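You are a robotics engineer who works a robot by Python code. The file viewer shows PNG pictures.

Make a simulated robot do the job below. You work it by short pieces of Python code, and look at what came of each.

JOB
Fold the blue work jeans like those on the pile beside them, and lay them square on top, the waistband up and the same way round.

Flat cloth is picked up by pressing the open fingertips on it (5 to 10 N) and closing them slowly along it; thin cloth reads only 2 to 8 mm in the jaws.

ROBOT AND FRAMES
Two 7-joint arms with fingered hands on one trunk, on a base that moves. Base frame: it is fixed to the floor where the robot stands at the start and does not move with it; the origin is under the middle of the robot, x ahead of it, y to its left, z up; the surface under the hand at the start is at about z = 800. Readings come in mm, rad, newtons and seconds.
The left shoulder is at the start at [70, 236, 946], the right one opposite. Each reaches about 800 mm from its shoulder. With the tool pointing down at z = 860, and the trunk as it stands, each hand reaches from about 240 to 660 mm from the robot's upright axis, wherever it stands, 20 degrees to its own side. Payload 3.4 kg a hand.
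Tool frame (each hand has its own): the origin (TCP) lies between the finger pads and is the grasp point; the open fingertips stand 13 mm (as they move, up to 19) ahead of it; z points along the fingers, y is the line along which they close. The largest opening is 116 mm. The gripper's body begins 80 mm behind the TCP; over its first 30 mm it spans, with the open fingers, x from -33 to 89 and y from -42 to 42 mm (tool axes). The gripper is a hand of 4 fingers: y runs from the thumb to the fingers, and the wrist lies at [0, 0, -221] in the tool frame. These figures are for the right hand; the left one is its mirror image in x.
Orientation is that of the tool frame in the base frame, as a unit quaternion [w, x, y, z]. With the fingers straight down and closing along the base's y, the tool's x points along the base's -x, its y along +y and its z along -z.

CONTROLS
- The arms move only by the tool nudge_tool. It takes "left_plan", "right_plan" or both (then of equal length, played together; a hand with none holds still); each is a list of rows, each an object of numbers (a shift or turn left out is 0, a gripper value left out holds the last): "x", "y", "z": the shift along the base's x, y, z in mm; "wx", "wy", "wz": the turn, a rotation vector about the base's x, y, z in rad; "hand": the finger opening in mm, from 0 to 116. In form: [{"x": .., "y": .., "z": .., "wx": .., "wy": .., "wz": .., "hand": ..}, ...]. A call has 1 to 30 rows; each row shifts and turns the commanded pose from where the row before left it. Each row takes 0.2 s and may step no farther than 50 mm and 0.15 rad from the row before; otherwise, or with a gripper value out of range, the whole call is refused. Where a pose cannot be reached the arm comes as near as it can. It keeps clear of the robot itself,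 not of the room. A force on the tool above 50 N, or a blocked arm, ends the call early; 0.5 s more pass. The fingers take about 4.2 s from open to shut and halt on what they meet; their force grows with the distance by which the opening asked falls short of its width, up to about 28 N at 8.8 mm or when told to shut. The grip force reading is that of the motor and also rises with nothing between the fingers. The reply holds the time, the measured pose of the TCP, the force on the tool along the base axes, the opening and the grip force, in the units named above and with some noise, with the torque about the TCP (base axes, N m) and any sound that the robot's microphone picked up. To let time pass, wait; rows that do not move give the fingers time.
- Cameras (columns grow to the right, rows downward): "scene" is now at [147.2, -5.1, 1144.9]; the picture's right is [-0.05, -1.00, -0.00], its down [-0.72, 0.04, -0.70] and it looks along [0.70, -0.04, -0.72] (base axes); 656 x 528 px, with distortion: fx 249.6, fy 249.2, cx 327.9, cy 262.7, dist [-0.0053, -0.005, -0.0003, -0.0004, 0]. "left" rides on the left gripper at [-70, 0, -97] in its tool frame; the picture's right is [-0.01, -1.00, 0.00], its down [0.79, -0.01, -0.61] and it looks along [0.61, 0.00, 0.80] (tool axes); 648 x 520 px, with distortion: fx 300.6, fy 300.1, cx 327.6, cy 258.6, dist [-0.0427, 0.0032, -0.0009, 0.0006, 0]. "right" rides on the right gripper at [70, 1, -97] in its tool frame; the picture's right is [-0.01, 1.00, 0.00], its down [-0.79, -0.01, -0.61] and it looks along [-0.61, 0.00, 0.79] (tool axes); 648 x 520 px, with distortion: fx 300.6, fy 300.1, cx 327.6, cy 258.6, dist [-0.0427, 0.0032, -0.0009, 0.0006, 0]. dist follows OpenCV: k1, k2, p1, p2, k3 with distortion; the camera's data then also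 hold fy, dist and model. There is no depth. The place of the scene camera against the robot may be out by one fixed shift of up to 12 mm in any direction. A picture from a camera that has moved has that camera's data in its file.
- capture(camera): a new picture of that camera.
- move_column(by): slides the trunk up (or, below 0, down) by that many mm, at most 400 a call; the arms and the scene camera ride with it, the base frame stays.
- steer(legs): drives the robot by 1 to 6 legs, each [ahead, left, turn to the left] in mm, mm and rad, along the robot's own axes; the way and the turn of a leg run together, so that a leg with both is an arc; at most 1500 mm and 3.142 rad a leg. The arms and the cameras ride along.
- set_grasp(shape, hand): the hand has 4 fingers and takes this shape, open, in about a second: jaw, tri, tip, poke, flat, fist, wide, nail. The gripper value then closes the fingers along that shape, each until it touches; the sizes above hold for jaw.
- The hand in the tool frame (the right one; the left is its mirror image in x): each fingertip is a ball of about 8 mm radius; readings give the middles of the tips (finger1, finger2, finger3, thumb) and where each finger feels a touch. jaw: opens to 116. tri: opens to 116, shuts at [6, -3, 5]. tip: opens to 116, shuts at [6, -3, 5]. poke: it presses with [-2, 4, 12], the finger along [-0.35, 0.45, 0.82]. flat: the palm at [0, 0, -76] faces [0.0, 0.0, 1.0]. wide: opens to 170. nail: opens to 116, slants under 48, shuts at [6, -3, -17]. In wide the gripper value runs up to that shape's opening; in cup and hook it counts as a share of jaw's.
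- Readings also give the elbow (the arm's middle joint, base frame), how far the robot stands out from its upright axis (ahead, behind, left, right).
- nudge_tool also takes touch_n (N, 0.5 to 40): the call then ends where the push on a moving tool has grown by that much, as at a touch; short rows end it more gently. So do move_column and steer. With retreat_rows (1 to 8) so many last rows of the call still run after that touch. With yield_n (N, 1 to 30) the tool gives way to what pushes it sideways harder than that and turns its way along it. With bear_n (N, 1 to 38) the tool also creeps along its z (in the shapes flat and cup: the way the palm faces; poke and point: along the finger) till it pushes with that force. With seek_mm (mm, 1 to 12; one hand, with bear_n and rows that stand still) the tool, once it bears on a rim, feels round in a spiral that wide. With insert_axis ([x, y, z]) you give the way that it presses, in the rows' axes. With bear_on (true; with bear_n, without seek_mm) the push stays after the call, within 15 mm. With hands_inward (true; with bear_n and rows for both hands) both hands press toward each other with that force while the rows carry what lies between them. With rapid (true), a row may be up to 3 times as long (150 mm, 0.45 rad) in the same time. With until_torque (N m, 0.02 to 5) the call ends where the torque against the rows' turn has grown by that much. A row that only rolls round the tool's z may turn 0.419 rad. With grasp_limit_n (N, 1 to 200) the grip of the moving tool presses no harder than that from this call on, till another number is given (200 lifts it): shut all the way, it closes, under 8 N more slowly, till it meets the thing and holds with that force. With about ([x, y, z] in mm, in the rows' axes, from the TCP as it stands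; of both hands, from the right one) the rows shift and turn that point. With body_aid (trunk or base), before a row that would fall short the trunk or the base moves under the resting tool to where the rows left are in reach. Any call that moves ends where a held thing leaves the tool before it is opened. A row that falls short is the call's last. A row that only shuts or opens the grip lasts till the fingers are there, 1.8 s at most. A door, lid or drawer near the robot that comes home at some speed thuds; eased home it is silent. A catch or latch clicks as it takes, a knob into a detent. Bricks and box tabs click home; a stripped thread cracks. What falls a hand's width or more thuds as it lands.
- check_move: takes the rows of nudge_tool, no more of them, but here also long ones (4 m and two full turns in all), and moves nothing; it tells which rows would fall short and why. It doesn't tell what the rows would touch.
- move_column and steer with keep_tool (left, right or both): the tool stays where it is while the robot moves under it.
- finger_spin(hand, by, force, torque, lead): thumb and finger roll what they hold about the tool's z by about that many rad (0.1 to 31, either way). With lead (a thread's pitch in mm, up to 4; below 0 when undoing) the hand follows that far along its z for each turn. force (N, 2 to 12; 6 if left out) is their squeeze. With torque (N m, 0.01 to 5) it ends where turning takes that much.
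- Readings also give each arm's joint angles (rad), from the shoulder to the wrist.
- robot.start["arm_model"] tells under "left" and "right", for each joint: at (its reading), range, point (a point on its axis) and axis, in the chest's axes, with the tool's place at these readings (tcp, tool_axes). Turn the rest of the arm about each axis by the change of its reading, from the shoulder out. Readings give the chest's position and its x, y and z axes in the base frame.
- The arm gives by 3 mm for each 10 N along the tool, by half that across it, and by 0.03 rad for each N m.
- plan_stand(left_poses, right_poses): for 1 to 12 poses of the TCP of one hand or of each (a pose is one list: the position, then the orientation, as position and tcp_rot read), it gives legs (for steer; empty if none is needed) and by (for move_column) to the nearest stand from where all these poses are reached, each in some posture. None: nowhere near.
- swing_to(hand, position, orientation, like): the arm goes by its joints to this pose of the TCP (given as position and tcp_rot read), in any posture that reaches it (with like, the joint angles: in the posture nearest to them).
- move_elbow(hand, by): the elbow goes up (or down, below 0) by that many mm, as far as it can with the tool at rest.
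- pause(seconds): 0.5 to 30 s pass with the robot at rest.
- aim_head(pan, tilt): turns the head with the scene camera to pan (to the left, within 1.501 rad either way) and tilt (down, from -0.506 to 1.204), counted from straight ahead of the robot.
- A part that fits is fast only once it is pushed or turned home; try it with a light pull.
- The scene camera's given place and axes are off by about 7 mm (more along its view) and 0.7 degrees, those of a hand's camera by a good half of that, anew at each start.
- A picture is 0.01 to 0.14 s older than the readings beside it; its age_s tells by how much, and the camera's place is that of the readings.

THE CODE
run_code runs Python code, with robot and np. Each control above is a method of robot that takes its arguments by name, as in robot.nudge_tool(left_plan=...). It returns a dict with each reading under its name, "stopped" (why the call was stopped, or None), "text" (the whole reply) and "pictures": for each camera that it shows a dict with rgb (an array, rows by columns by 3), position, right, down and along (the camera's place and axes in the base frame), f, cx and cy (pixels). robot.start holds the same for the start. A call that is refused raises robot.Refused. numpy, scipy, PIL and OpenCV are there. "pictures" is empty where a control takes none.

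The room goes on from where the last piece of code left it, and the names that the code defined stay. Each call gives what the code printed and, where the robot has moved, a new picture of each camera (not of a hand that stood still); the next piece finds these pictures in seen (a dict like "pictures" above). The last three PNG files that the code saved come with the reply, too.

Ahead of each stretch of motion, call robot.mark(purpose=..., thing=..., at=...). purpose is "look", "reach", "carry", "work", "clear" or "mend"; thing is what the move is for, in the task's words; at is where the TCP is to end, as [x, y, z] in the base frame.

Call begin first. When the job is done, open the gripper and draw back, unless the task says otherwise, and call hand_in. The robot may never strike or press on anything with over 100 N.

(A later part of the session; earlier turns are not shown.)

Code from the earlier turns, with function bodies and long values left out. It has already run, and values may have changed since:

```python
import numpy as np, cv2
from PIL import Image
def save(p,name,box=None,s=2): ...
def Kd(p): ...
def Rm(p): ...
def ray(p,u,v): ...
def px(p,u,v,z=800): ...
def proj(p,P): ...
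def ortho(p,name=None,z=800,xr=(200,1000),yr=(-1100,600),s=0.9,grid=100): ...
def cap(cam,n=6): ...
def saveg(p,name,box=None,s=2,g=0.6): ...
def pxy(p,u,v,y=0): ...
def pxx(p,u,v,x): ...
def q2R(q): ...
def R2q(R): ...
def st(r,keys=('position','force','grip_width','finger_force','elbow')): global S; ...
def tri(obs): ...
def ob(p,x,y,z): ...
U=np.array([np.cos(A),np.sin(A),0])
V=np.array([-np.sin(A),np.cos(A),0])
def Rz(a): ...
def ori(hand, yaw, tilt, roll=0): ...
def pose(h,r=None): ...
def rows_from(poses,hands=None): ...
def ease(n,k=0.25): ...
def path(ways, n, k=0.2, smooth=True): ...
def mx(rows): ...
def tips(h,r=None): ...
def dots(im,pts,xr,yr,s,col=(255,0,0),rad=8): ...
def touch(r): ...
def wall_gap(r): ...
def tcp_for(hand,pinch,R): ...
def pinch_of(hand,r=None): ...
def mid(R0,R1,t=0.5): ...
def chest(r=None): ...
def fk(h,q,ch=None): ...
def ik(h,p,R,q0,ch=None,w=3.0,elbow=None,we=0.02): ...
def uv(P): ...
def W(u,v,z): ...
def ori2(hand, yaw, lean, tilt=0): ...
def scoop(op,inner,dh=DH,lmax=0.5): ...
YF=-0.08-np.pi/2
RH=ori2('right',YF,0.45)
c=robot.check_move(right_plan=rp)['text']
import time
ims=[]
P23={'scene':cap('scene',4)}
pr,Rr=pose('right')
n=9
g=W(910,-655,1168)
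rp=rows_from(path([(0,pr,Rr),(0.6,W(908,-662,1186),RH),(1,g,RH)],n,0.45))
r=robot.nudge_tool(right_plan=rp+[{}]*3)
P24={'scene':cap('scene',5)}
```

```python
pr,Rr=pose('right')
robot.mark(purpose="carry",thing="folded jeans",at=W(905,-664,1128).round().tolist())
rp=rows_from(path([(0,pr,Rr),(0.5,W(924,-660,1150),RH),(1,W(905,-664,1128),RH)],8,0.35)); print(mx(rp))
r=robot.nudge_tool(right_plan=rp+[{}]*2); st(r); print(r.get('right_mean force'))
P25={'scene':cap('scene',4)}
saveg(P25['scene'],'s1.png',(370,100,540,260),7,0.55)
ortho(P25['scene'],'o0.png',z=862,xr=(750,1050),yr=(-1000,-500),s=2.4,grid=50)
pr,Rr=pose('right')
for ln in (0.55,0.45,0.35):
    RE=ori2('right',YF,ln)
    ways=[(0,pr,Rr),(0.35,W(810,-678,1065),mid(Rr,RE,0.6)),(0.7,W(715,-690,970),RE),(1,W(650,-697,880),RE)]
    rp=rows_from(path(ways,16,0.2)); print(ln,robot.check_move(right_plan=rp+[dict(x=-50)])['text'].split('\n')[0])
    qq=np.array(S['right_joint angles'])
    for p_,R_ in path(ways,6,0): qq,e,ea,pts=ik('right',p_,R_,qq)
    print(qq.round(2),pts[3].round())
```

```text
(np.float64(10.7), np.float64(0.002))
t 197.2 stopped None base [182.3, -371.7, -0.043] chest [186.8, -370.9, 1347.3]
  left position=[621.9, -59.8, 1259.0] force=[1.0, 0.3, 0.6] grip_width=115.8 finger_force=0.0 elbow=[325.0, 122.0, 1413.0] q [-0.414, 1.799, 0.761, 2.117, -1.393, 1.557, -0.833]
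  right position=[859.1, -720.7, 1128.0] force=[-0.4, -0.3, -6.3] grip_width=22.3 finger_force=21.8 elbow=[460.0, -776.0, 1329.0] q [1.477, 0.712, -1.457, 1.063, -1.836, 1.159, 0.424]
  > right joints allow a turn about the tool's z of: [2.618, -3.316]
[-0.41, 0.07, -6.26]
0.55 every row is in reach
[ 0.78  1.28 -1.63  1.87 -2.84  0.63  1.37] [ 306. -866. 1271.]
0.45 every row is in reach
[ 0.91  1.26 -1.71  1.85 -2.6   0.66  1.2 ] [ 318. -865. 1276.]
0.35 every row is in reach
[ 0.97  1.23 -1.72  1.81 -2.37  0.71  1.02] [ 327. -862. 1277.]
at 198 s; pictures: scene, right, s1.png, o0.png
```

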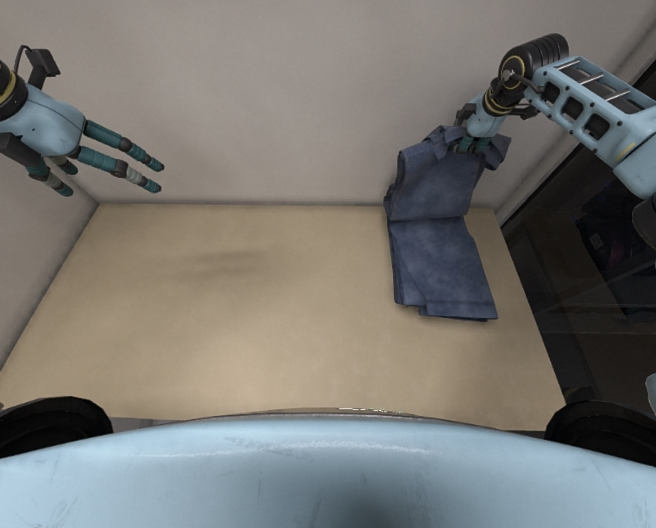

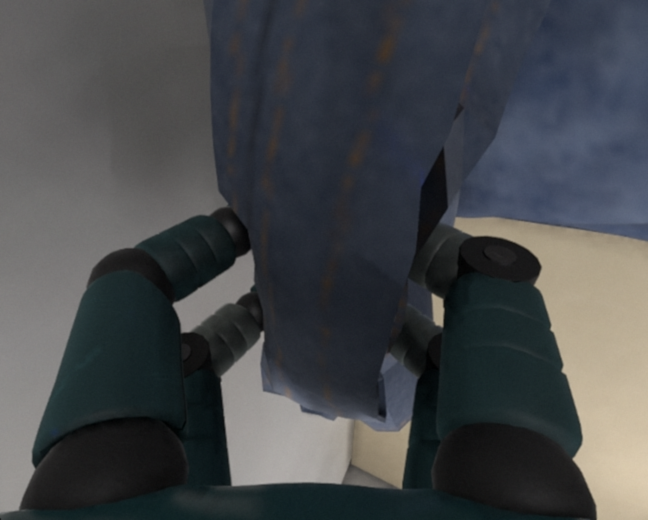

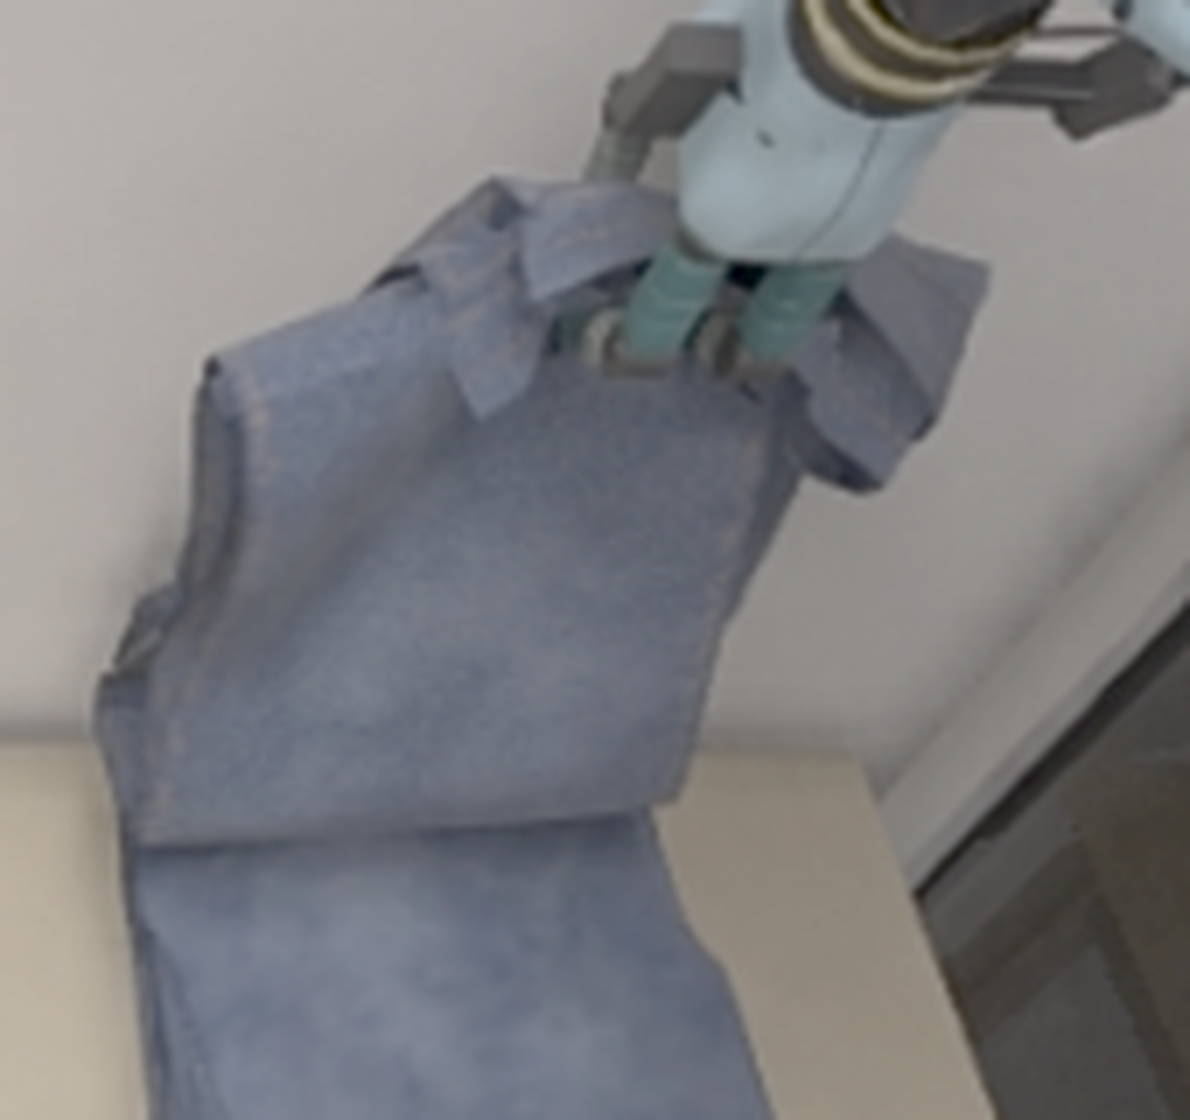

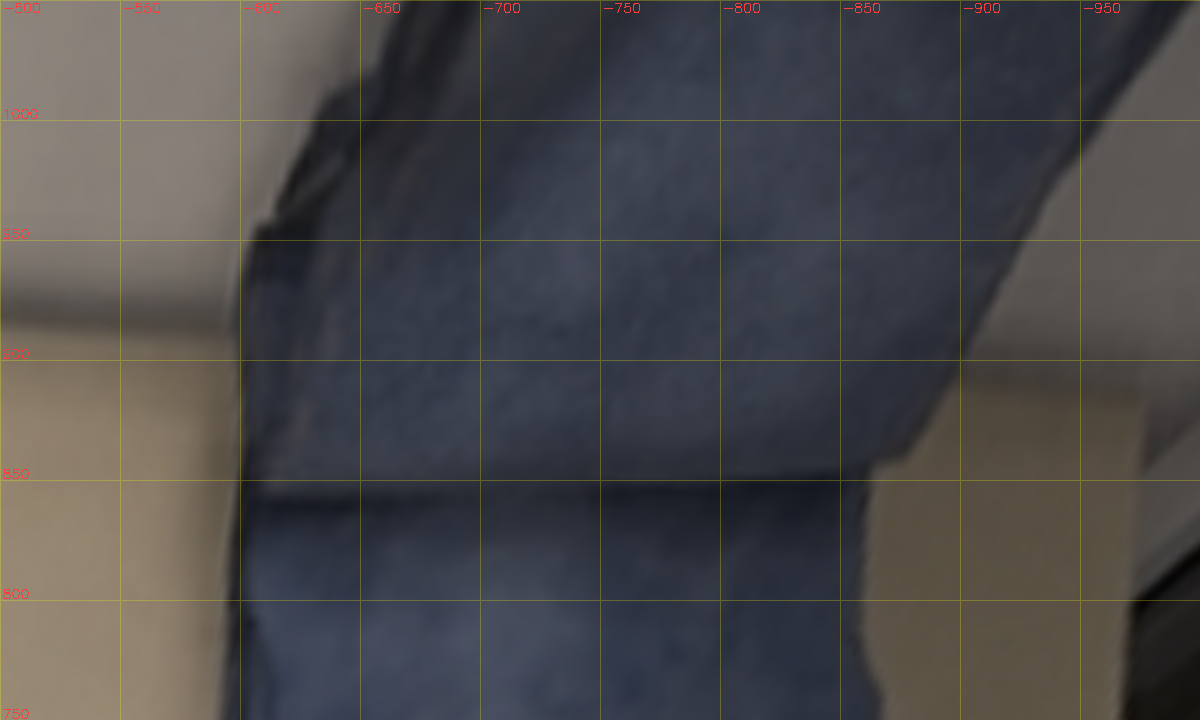

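```python
pr,Rr=pose('right'); RE=ori2('right',YF,0.45)
g=W(712,-690,962)
robot.mark(purpose="carry",thing="folded jeans",at=W(648,-697,876).round().tolist())
rp=rows_from(path([(0,pr,Rr),(0.5,W(808,-678,1056),RE),(1,g,RE)],14,0.25)); print(mx(rp))
r=robot.nudge_tool(right_plan=rp); st(r); print(r['stands out'])
P26={'scene':cap('scene',4),'right':cap('right',2)}
saveg(P26['scene'],'s1.png',(360,160,540,340),6.5,0.55)
ortho(P26['scene'],'o0.png',z=875,xr=(450,1000),yr=(-1000,-500),s=1.8,grid=50)
```

```text
(np.float64(26.0), np.float64(0.001))
t 202.0 stopped None base [182.3, -371.7, -0.043] chest [185.2, -371.0, 1346.4]
  left position=[621.4, -59.9, 1259.2] force=[0.9, 0.1, 0.7] grip_width=115.8 finger_force=0.0 elbow=[326.0, 121.0, 1414.0] q [-0.415, 1.805, 0.763, 2.112, -1.389, 1.553, -0.834]
  right position=[665.7, -735.2, 961.9] force=[0.2, 0.1, -4.2] grip_width=22.3 finger_force=22.1 elbow=[330.0, -865.0, 1297.0] q [1.126, 1.26, -1.646, 1.861, -2.265, 0.822, 0.937]
  > right joints allow a turn about the tool's z of: [2.094, -4.189]
[540.0, 260.0, 570.0, 550.0]
at 202 s; pictures: scene, right, s1.png, o0.png
```

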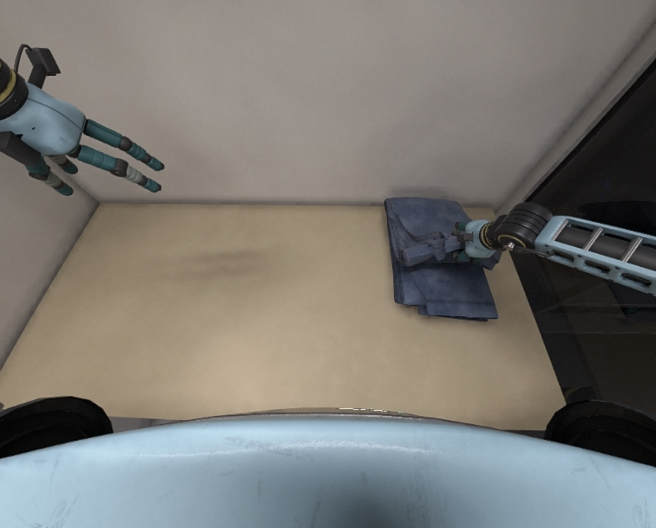

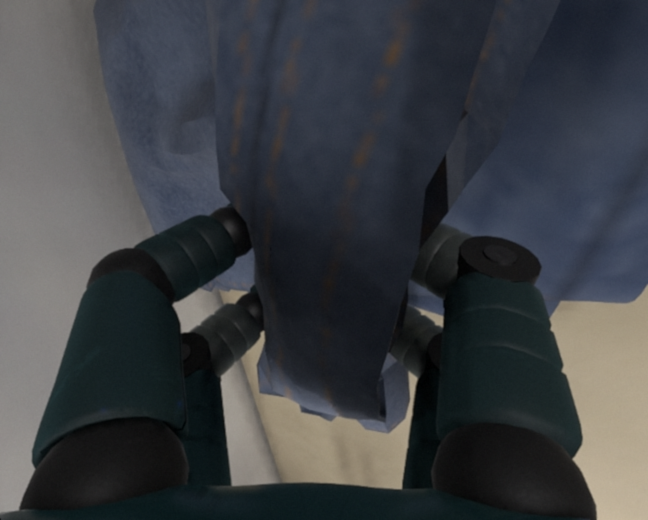

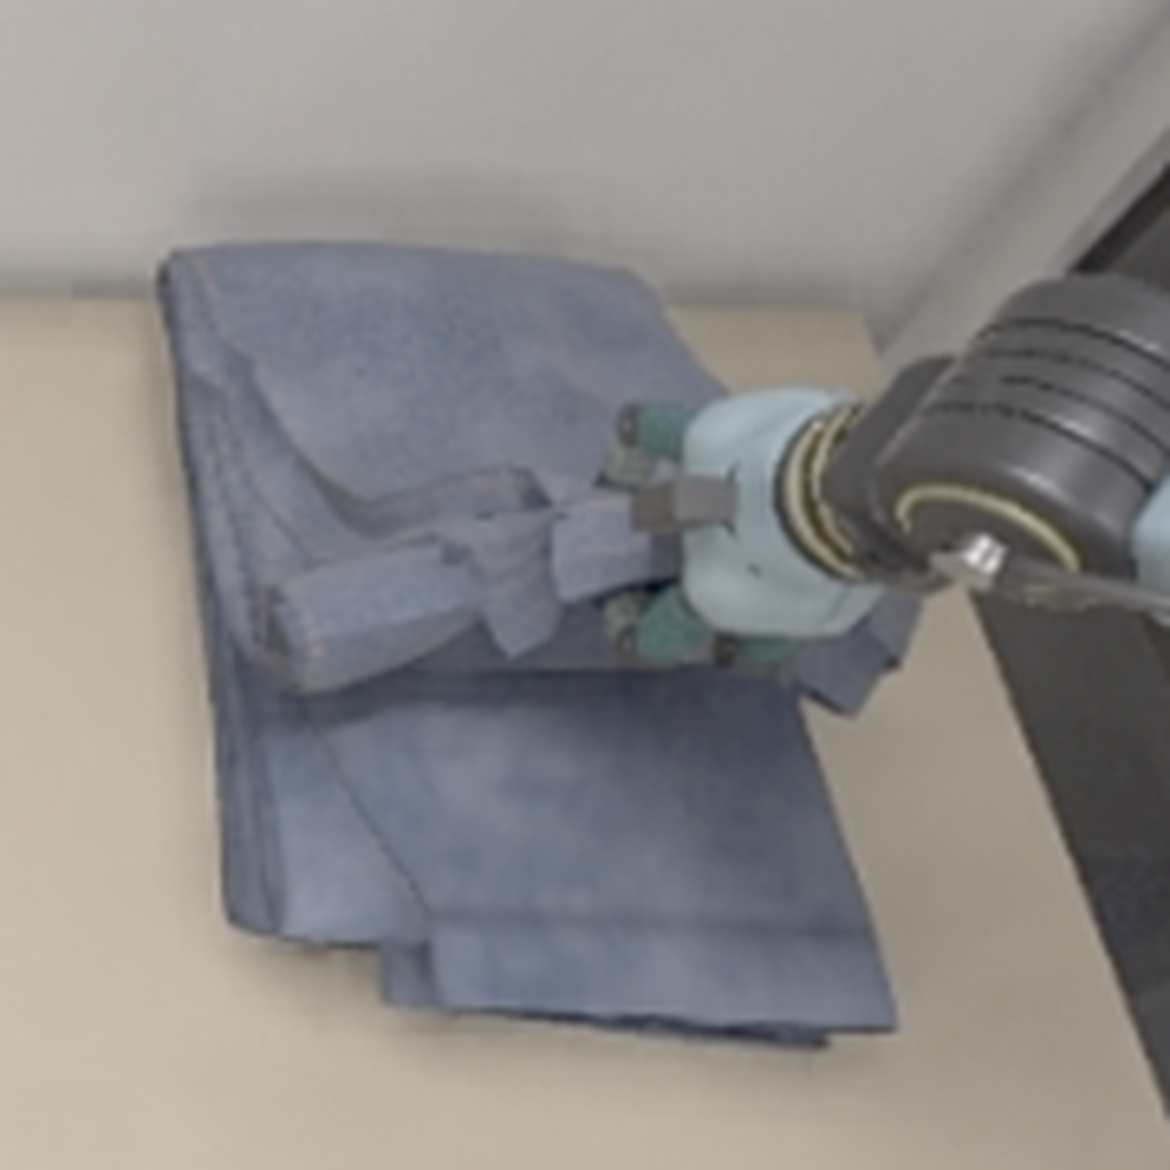

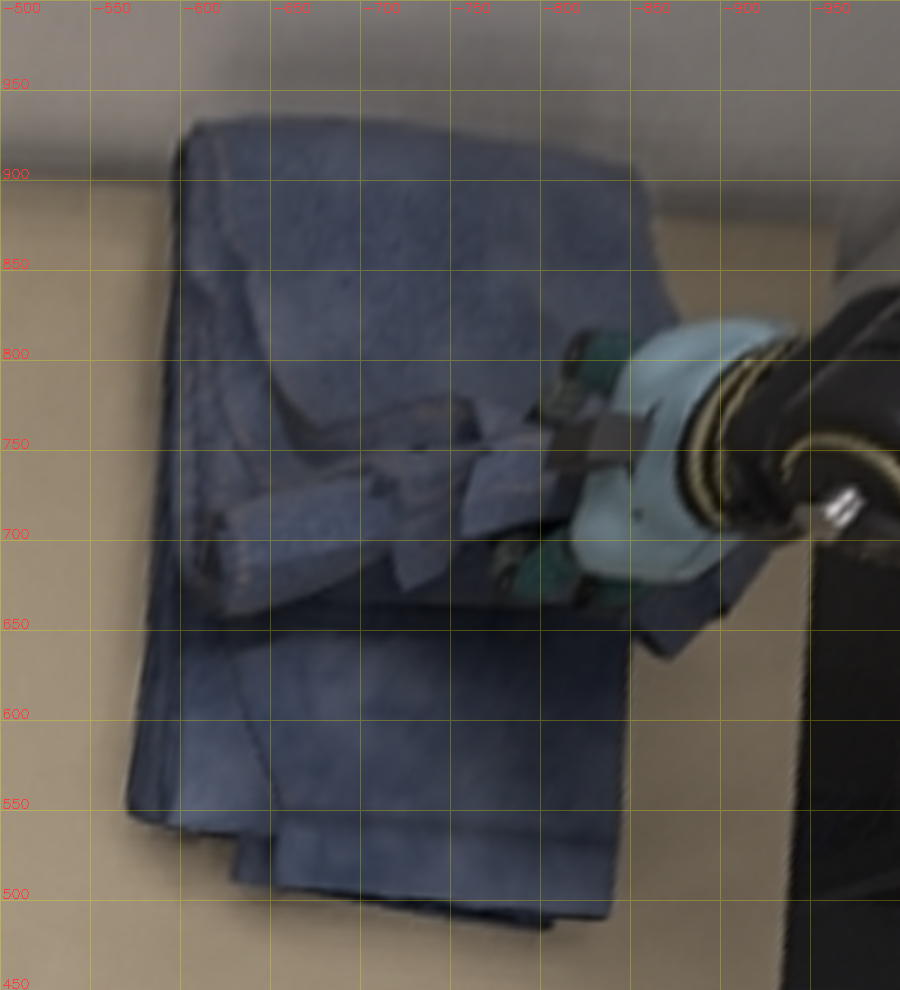

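```python
pr,Rr=pose('right')
g=W(660,-694,930)
rp=rows_from(path([(0,pr,Rr),(0.5,W(682,-692,953),RE),(1,g,RE)],7,0.3)); print(mx(rp))
r=robot.nudge_tool(right_plan=rp); st(r); print(r['stands out'])
P27={'scene':cap('scene',4),'right':cap('right',2)}
saveg(P27['scene'],'s1.png',(360,160,540,340),6.5,0.55)
a=ortho(P27['scene'],z=893,xr=(450,1000),yr=(-950,-530),s=1.8,grid=50); b=ortho(P23['scene'],z=861,xr=(450,1000),yr=(-950,-530),s=1.8,grid=50)
Image.fromarray((255*(np.hstack([a,b])/255.)**0.65).astype(np.uint8)).save('o0.png')
```

```text
(np.float64(12.9), np.float64(0.002))
t 203.8 stopped None base [182.3, -371.7, -0.043] chest [185.1, -371.0, 1346.4]
  left position=[621.5, -59.9, 1259.2] force=[1.0, 0.1, 0.4] grip_width=115.8 finger_force=0.1 elbow=[326.0, 121.0, 1414.0] q [-0.415, 1.805, 0.763, 2.112, -1.389, 1.553, -0.834]
  right position=[614.2, -735.3, 930.4] force=[1.7, 1.1, -3.5] grip_width=22.3 finger_force=22.0 elbow=[305.0, -873.0, 1296.0] q [1.014, 1.344, -1.681, 1.967, -2.442, 0.756, 1.072]
  > right joints allow a turn about the tool's z of: [1.92, -4.363]
[490.0, 260.0, 570.0, 560.0]
at 204 s; pictures: scene, right, s1.png, o0.png
```

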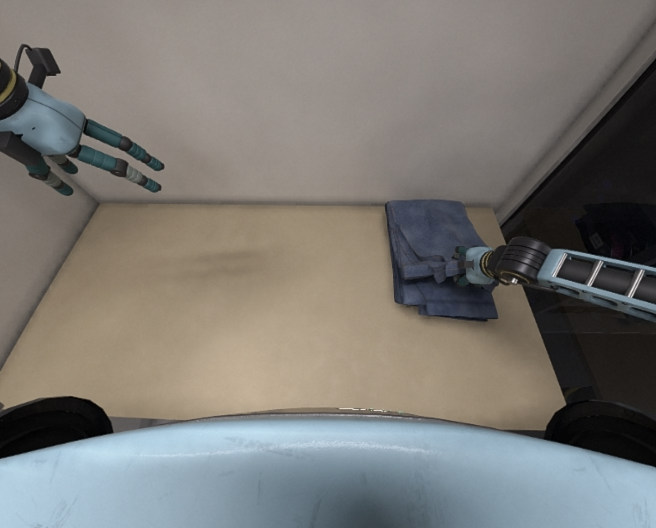

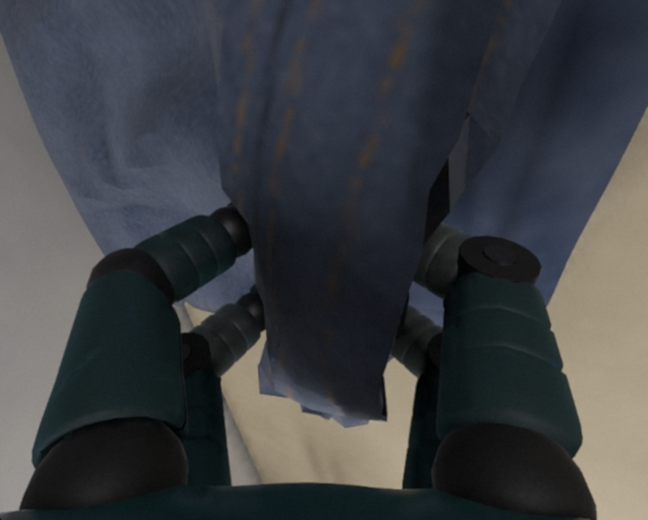

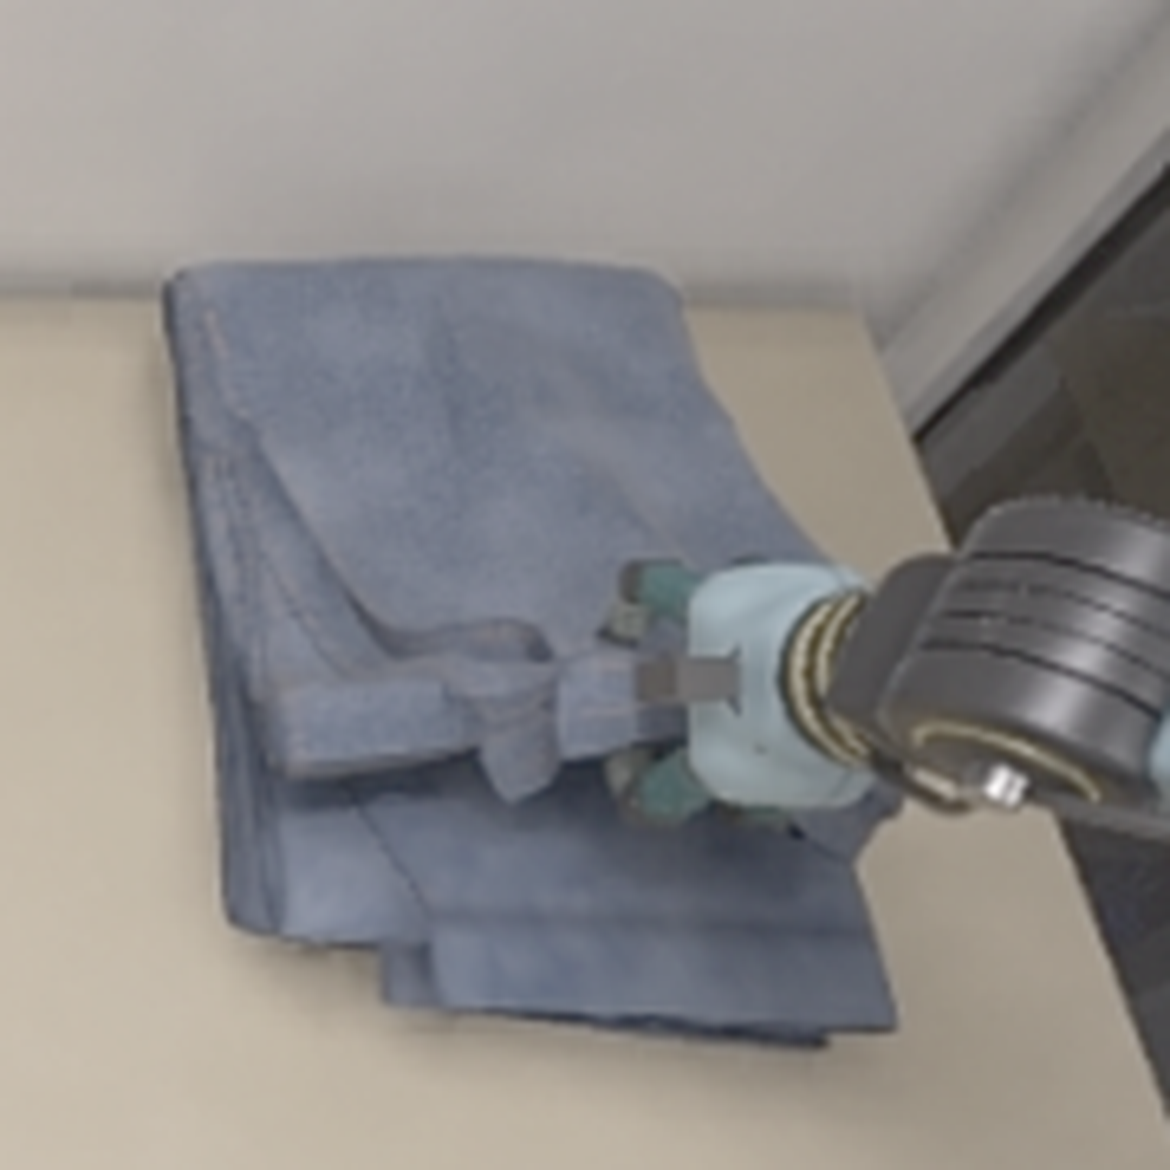

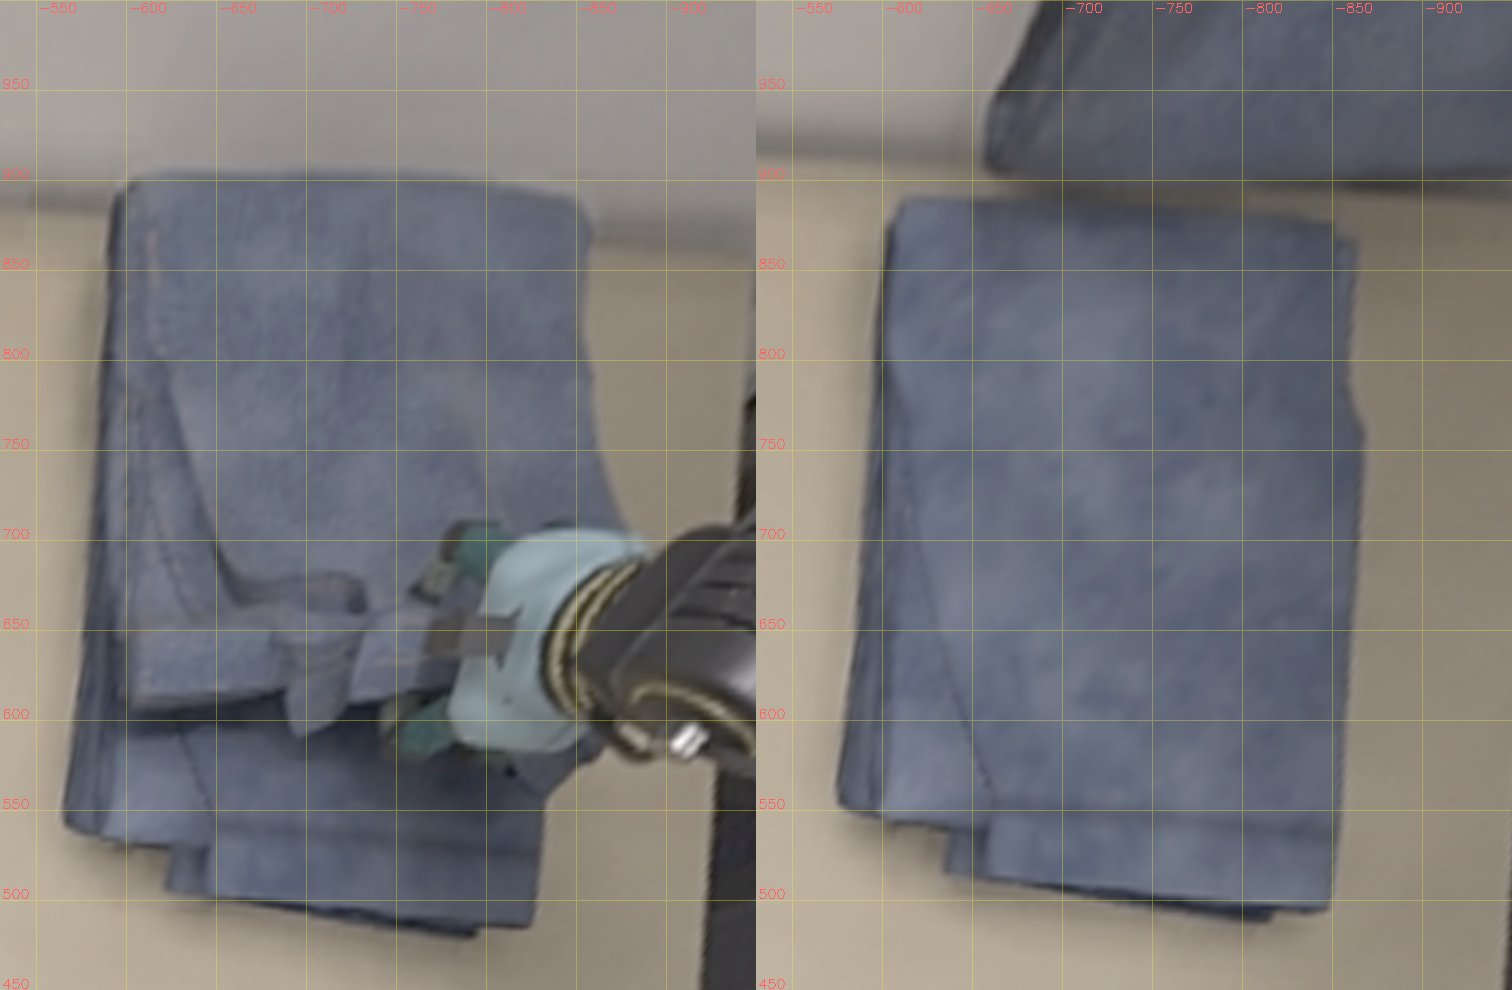

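```python
P28=cap('scene',4)
save(P28,'/tmp/a.png',(250,100,656,450),2.5) if False else None
print(S['text'] if 'text' in S else S)
```

```text
clock: 203.8
left_position: [621.5, -59.9, 1259.2]
left_tcp_rot: [0.127, -0.002, 0.992, 0.004]
left_force: [1.0, 0.1, 0.4]
left_wrist_torque: [-0.02, 0.15, 0.0]
left_grip_width: 115.8
left_finger_force: 0.1
left_shape: jaw
left_fingertips: [[-18.8, 65.8, 4.2], [18.9, 65.8, 4.6], [19.4, -66.1, 5.3], [-18.7, -65.8, 5.6]]
left_joint angles: [-0.415, 1.805, 0.763, 2.112, -1.389, 1.553, -0.834]
left_elbow: [326.0, 121.0, 1414.0]
right_position: [614.2, -735.3, 930.4]
right_tcp_rot: [0.151, -0.663, 0.715, -0.162]
right_force: [1.7, 1.1, -3.5]
right_wrist_torque: [-0.04, -0.08, 0.13]
right_grip_width: 22.3
right_finger_force: 22.0
right_shape: jaw
right_fingertips: [[18.8, 10.4, 1.1], [-19.2, 12.6, 1.9], [-19.3, -14.2, 3.8], [17.8, -16.6, 2.5]]
right_joint angles: [1.014, 1.344, -1.681, 1.967, -2.442, 0.756, 1.072]
right_elbow: [305.0, -873.0, 1296.0]
right joints allow a turn about the tool's z of: [1.92, -4.363]
trunk travel left (down, up): [-853.0, 87.0]
robot x, y, heading: [182.3, -371.7, -0.043]
stands out: [490.0, 260.0, 570.0, 560.0]
chest position: [185.1, -371.0, 1346.4]
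chest axes: [[0.9991, -0.0432, -0.0025], [0.0432, 0.9991, 0.0001], [0.0025, -0.0002, 1.0]]
head pan, tilt: [-0.002, 1.052]
at 204 s; pictures: none, as the robot has not moved
```

```python
save(P28,'/tmp/a.png',(300,60,656,420),2.8)
a=ortho(P23,None,z=861,xr=(420,1000),yr=(-980,-480),s=1.5,grid=50)
b=ortho(P28,None,z=893,xr=(420,1000),yr=(-980,-480),s=1.5,grid=50)
Image.fromarray(np.hstack([a,b])).save('/tmp/b.png')
PR=cap('right',4); saveg(PR,'/tmp/c.png',None,1.5,0.7)
print(tips('right'))
print([(round(t@U),round(t@V),round(t[2])) for t in tips('right')])
```

```text
Traceback (most recent call last):
  File "code73", line 2, in <module>
    a=ortho(P23,None,z=861,xr=(420,1000),yr=(-980,-480),s=1.5,grid=50)
  File "code2", line 22, in ortho
    uv=proj(p,np.c_[X.ravel(),Y.ravel(),np.full(X.size,z)]).astype(np.float32)
       ~~~~^^^^^^^^^^^^^^^^^^^^^^^^^^^^^^^^^^^^^^^^^^^^^^^^
  File "code2", line 11, in proj
    P=np.asarray(P,float).reshape(-1,3); K,d=Kd(p)
                                             ~~^^^
  File "code2", line 3, in Kd
    return np.array([[p['f'],0,p['cx']],[0,p.get('fy',p['f']),p['cy']],[0,0,1]]),np.array(p.get('dist',[0]*5),float)
                      ~^^^^^
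KeyError: 'f'
at 204 s; pictures: a.png
```

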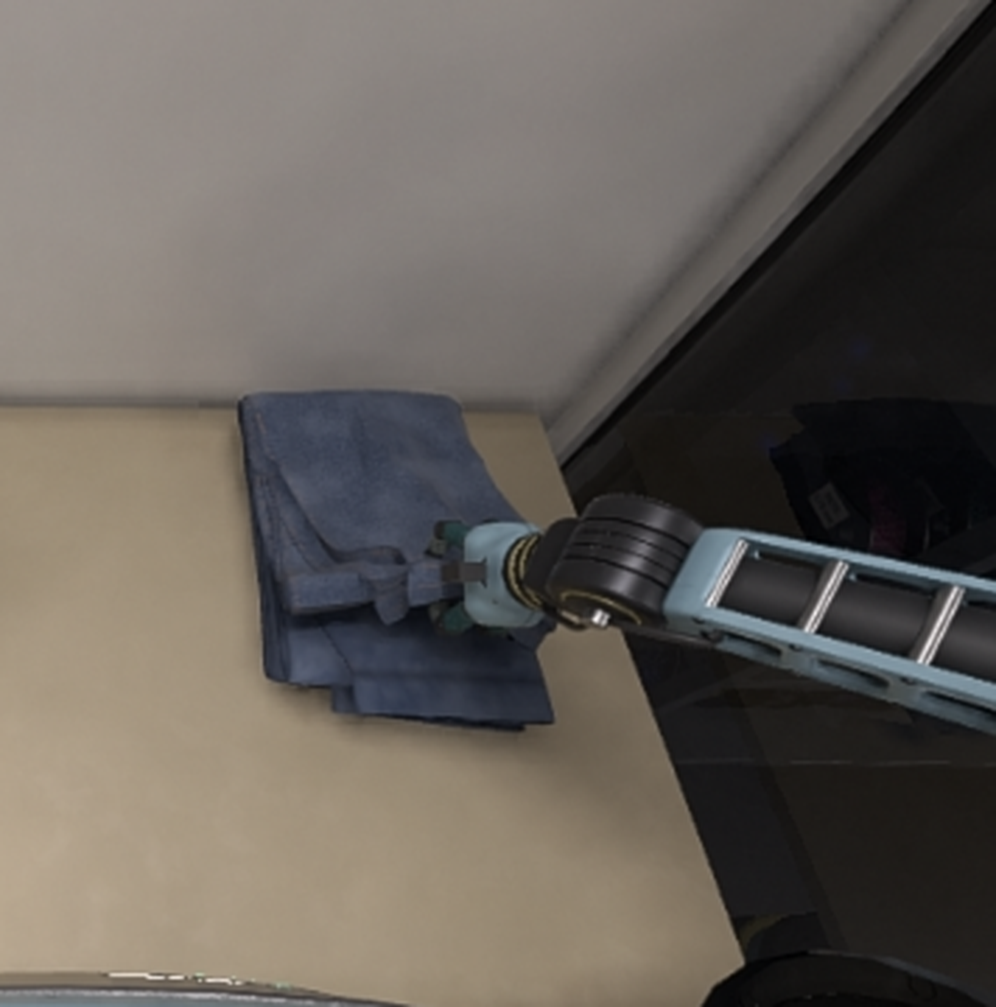

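```python
a=ortho(P23['scene'],None,z=861,xr=(420,1000),yr=(-980,-480),s=1.5,grid=50)
b=ortho(P28,None,z=893,xr=(420,1000),yr=(-980,-480),s=1.5,grid=50)
Image.fromarray(np.hstack([a,b])).save('/tmp/b.png')
PR=cap('right',4); saveg(PR,'/tmp/c.png',None,1.5,0.7)
print(tips('right'))
print([(round(t@U),round(t@V),round(t[2])) for t in tips('right')])
```

```text
[[ 603.90897174 -753.37193498  924.89455692]
 [ 605.12935863 -715.35436075  923.2652302 ]
 [ 630.05694047 -717.14278029  933.12815163]
 [ 628.86861005 -754.26082269  935.29582293]]
[(652, -713, 925), (650, -675, 923), (675, -675, 933), (677, -712, 935)]
at 204 s; pictures: b.png, c.png
```

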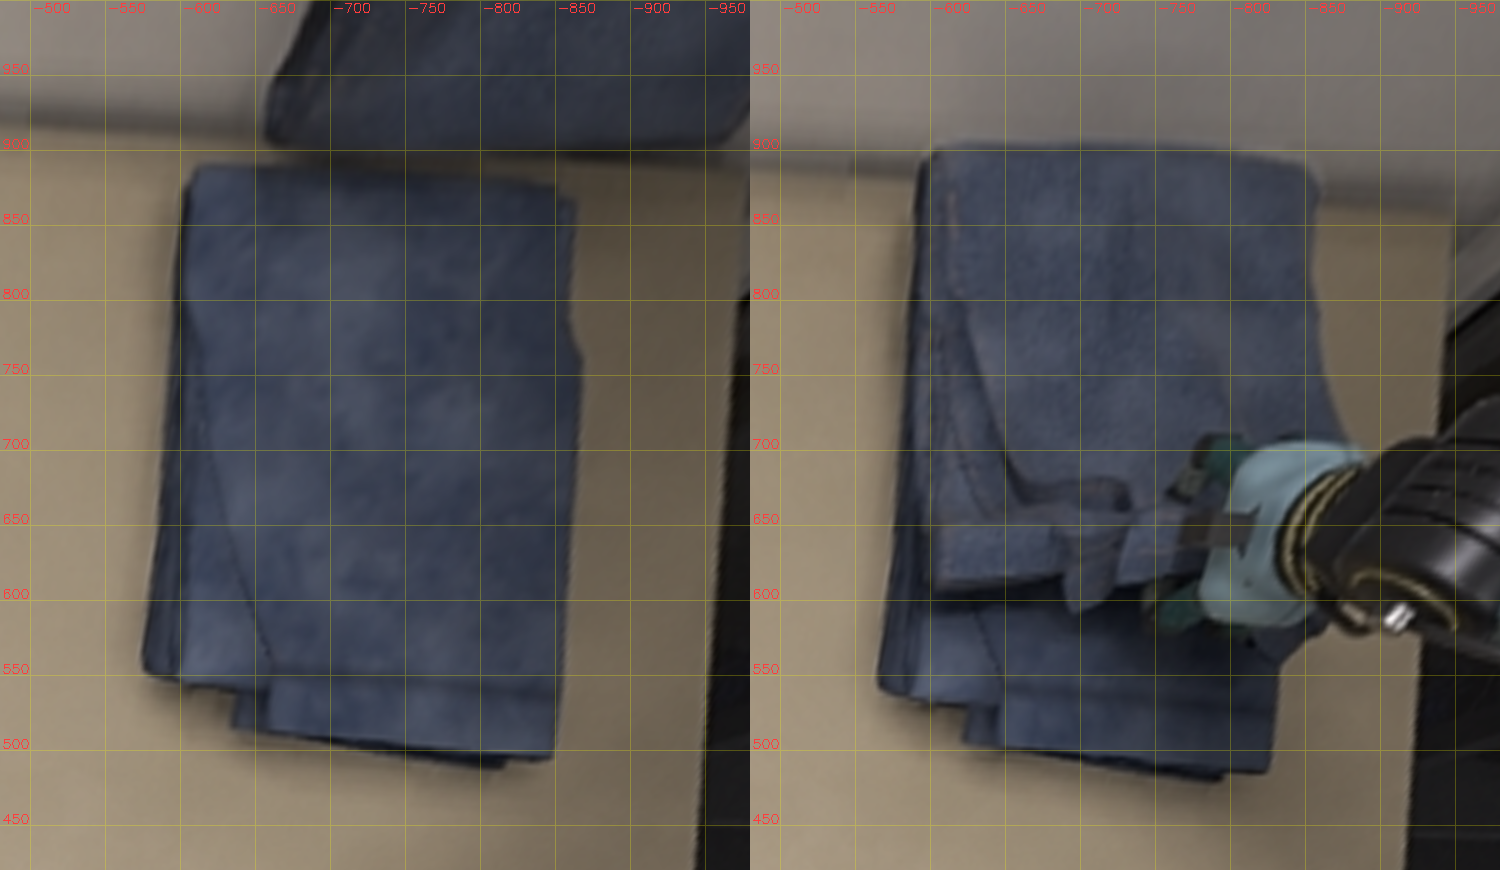

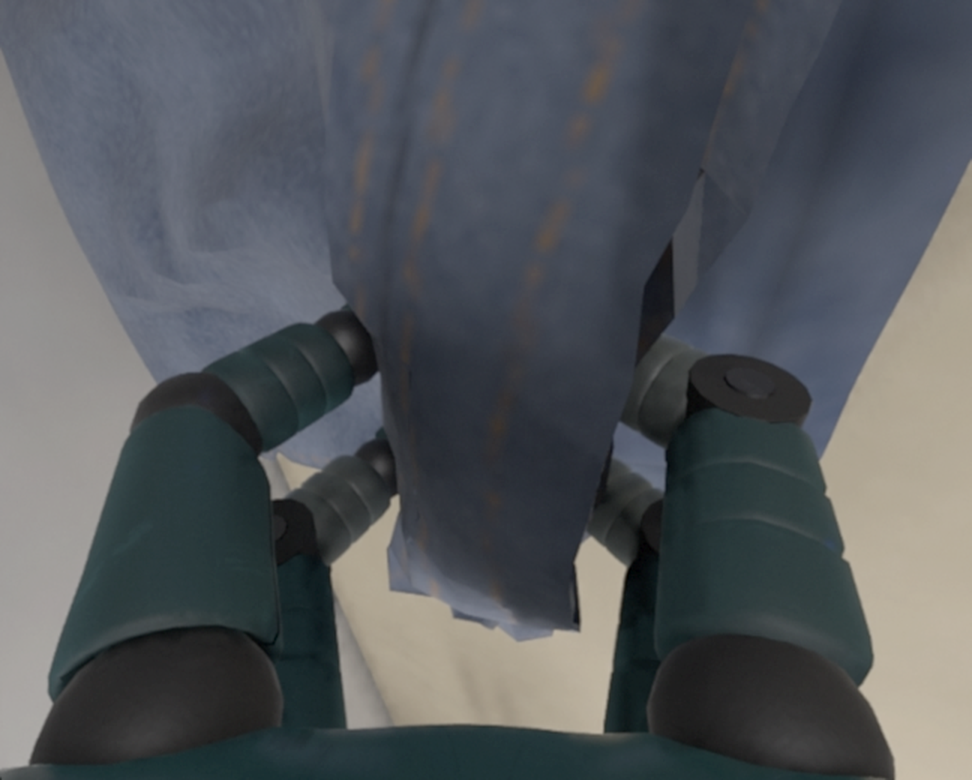

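```python
p0,R0=pose('right')
pe=W(632,-694,892)
ps=path([(0,p0,R0),(0.5,W(642,-694,916),RE),(1,pe,RE)],8)
rows=rows_from(ps); print(mx(rows))
print(robot.check_move(right_plan=rows)['text'][:300])
robot.mark(purpose='carry',thing='blue work jeans',at=[float(x) for x in pe])
r=robot.nudge_tool(right_plan=rows); st(r)
P29=cap('scene',4)
save(P29,'/tmp/a.png',(300,120,600,380),3.2)
a=ortho(P23['scene'],None,z=861,xr=(420,1000),yr=(-980,-480),s=1.5,grid=50)
b=ortho(P29,None,z=893,xr=(420,1000),yr=(-980,-480),s=1.5,grid=50)
Image.fromarray(np.hstack([a,b])).save('/tmp/b.png')
```

```text
(np.float64(8.1), np.float64(0.002))
every row is in reach
right fingertips at the last pose, as now bent (base frame): [[575.0, -752.0, 887.0], [577.0, -714.0, 885.0], [602.0, -716.0, 895.0], [600.0, -753.0, 897.0]]
t 206.1 stopped None base [182.3, -371.7, -0.043] chest [185.2, -371.0, 1346.2]
  left position=[621.5, -59.9, 1259.2] force=[1.0, 0.3, 0.4] grip_width=115.8 finger_force=0.0 elbow=[326.0, 121.0, 1414.0] q [-0.415, 1.805, 0.763, 2.112, -1.389, 1.553, -0.834]
  right position=[586.5, -734.5, 892.6] force=[3.4, -0.1, -2.5] grip_width=22.3 finger_force=22.1 elbow=[304.0, -871.0, 1288.0] q [0.963, 1.326, -1.777, 1.951, -2.639, 0.686, 1.25]
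  > right joints allow a turn about the tool's z of: [1.92, -4.538]
at 206 s; pictures: scene, right, a.png, b.png
```

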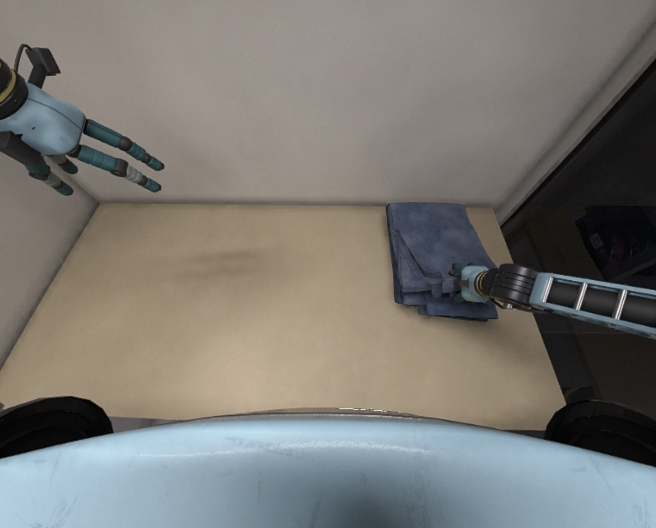

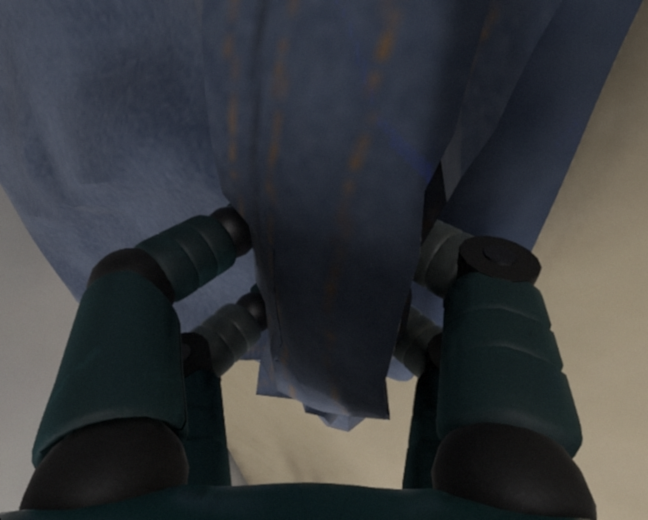

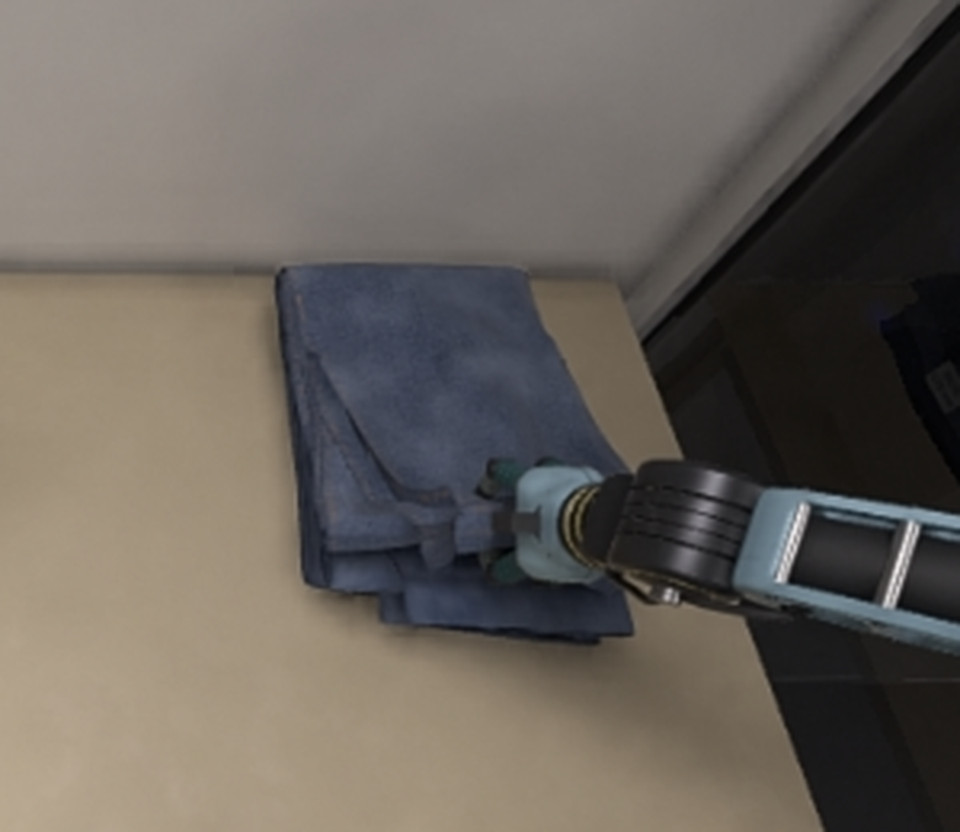

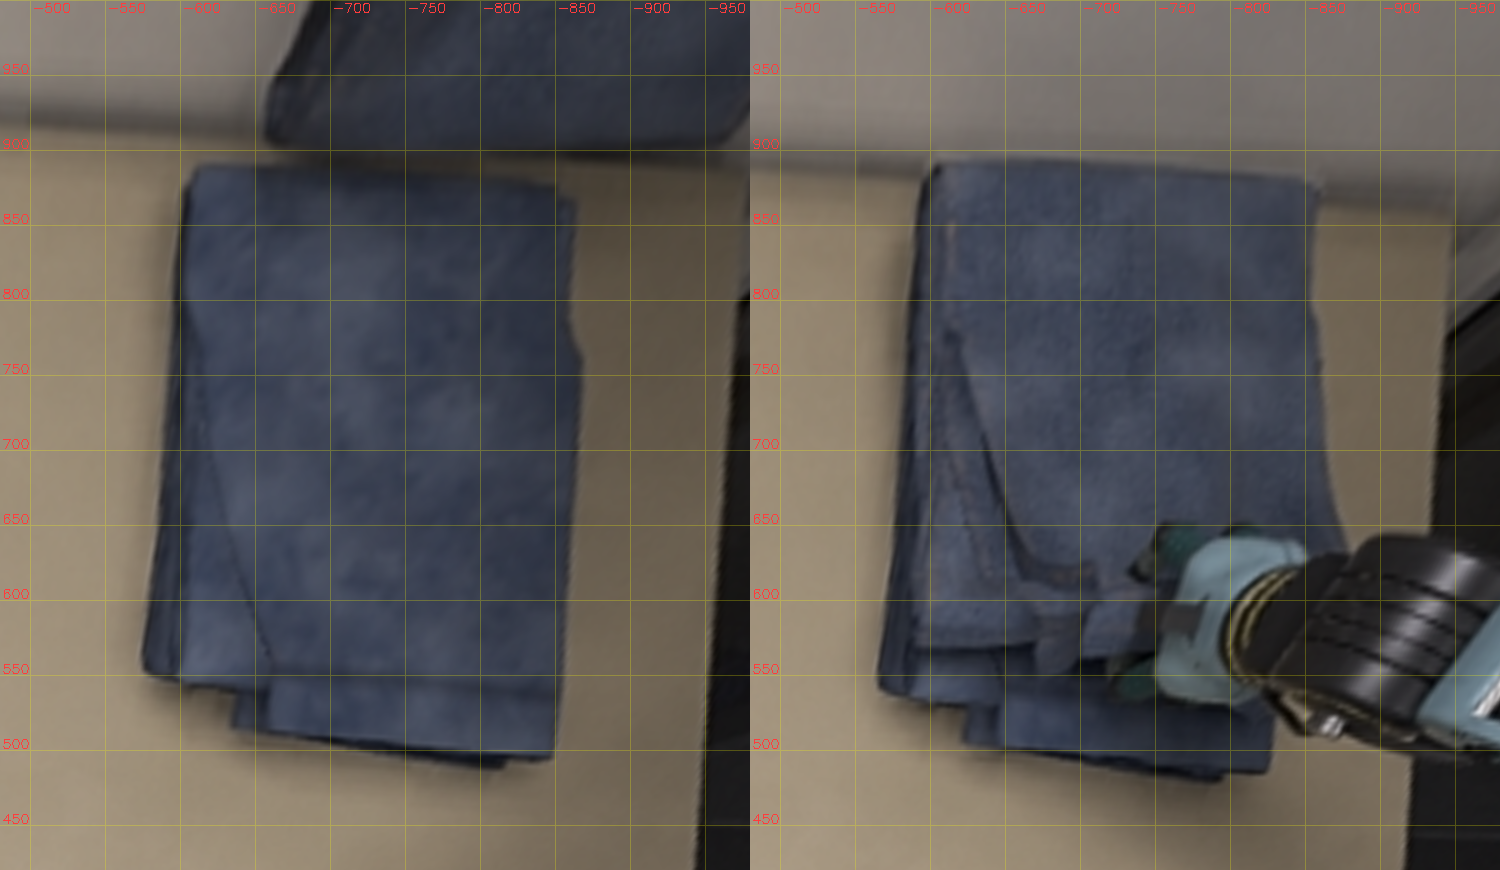

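```python
p0,R0=pose('right')
pe=W(622,-694,876)
RE2=ori2('right',YF,0.45)
ps=path([(0,p0,R0),(1,pe,RE2)],5)
rows=rows_from(ps); print(mx(rows))
c=robot.check_move(right_plan=rows); print(c['text'][:400])
if 'every row' in c['text']:
    robot.mark(purpose='carry',thing='blue work jeans',at=[float(x) for x in pe])
    r=robot.nudge_tool(right_plan=rows,touch_n=10); st(r)
P30=cap('scene',4)
save(P30,'/tmp/a.png',(300,120,600,380),3.2)
a=ortho(P23['scene'],None,z=861,xr=(420,1000),yr=(-980,-480),s=1.5,grid=50)
b=ortho(P30,None,z=888,xr=(420,1000),yr=(-980,-480),s=1.5,grid=50)
Image.fromarray(np.hstack([a,b])).save('/tmp/b.png')
print([(round(t@U),round(t@V),round(t[2])) for t in tips('right')])
```

```text
(np.float64(5.0), np.float64(0.001))
every row is in reach
right fingertips at the last pose, as now bent (base frame): [[563.0, -751.0, 870.0], [566.0, -713.0, 868.0], [591.0, -715.0, 878.0], [590.0, -752.0, 880.0]]
t 207.8 stopped None base [182.3, -371.7, -0.043] chest [185.2, -370.5, 1346.3]
  left position=[621.5, -59.5, 1259.0] force=[0.9, 0.0, 0.6] grip_width=115.8 finger_force=0.0 elbow=[326.0, 121.0, 1414.0] q [-0.415, 1.805, 0.763, 2.112, -1.389, 1.553, -0.834]
  right position=[576.9, -732.5, 879.2] force=[6.5, -1.4, 3.9] grip_width=22.1 finger_force=21.7 elbow=[303.0, -870.0, 1283.0] q [0.915, 1.314, -1.778, 1.941, -2.728, 0.667, 1.323]
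  > right joints allow a turn about the tool's z of: [1.745, -4.712]
[(615, -713, 873), (613, -674, 871), (638, -674, 882), (639, -712, 884)]
at 208 s; pictures: scene, right, a.png, b.png
```

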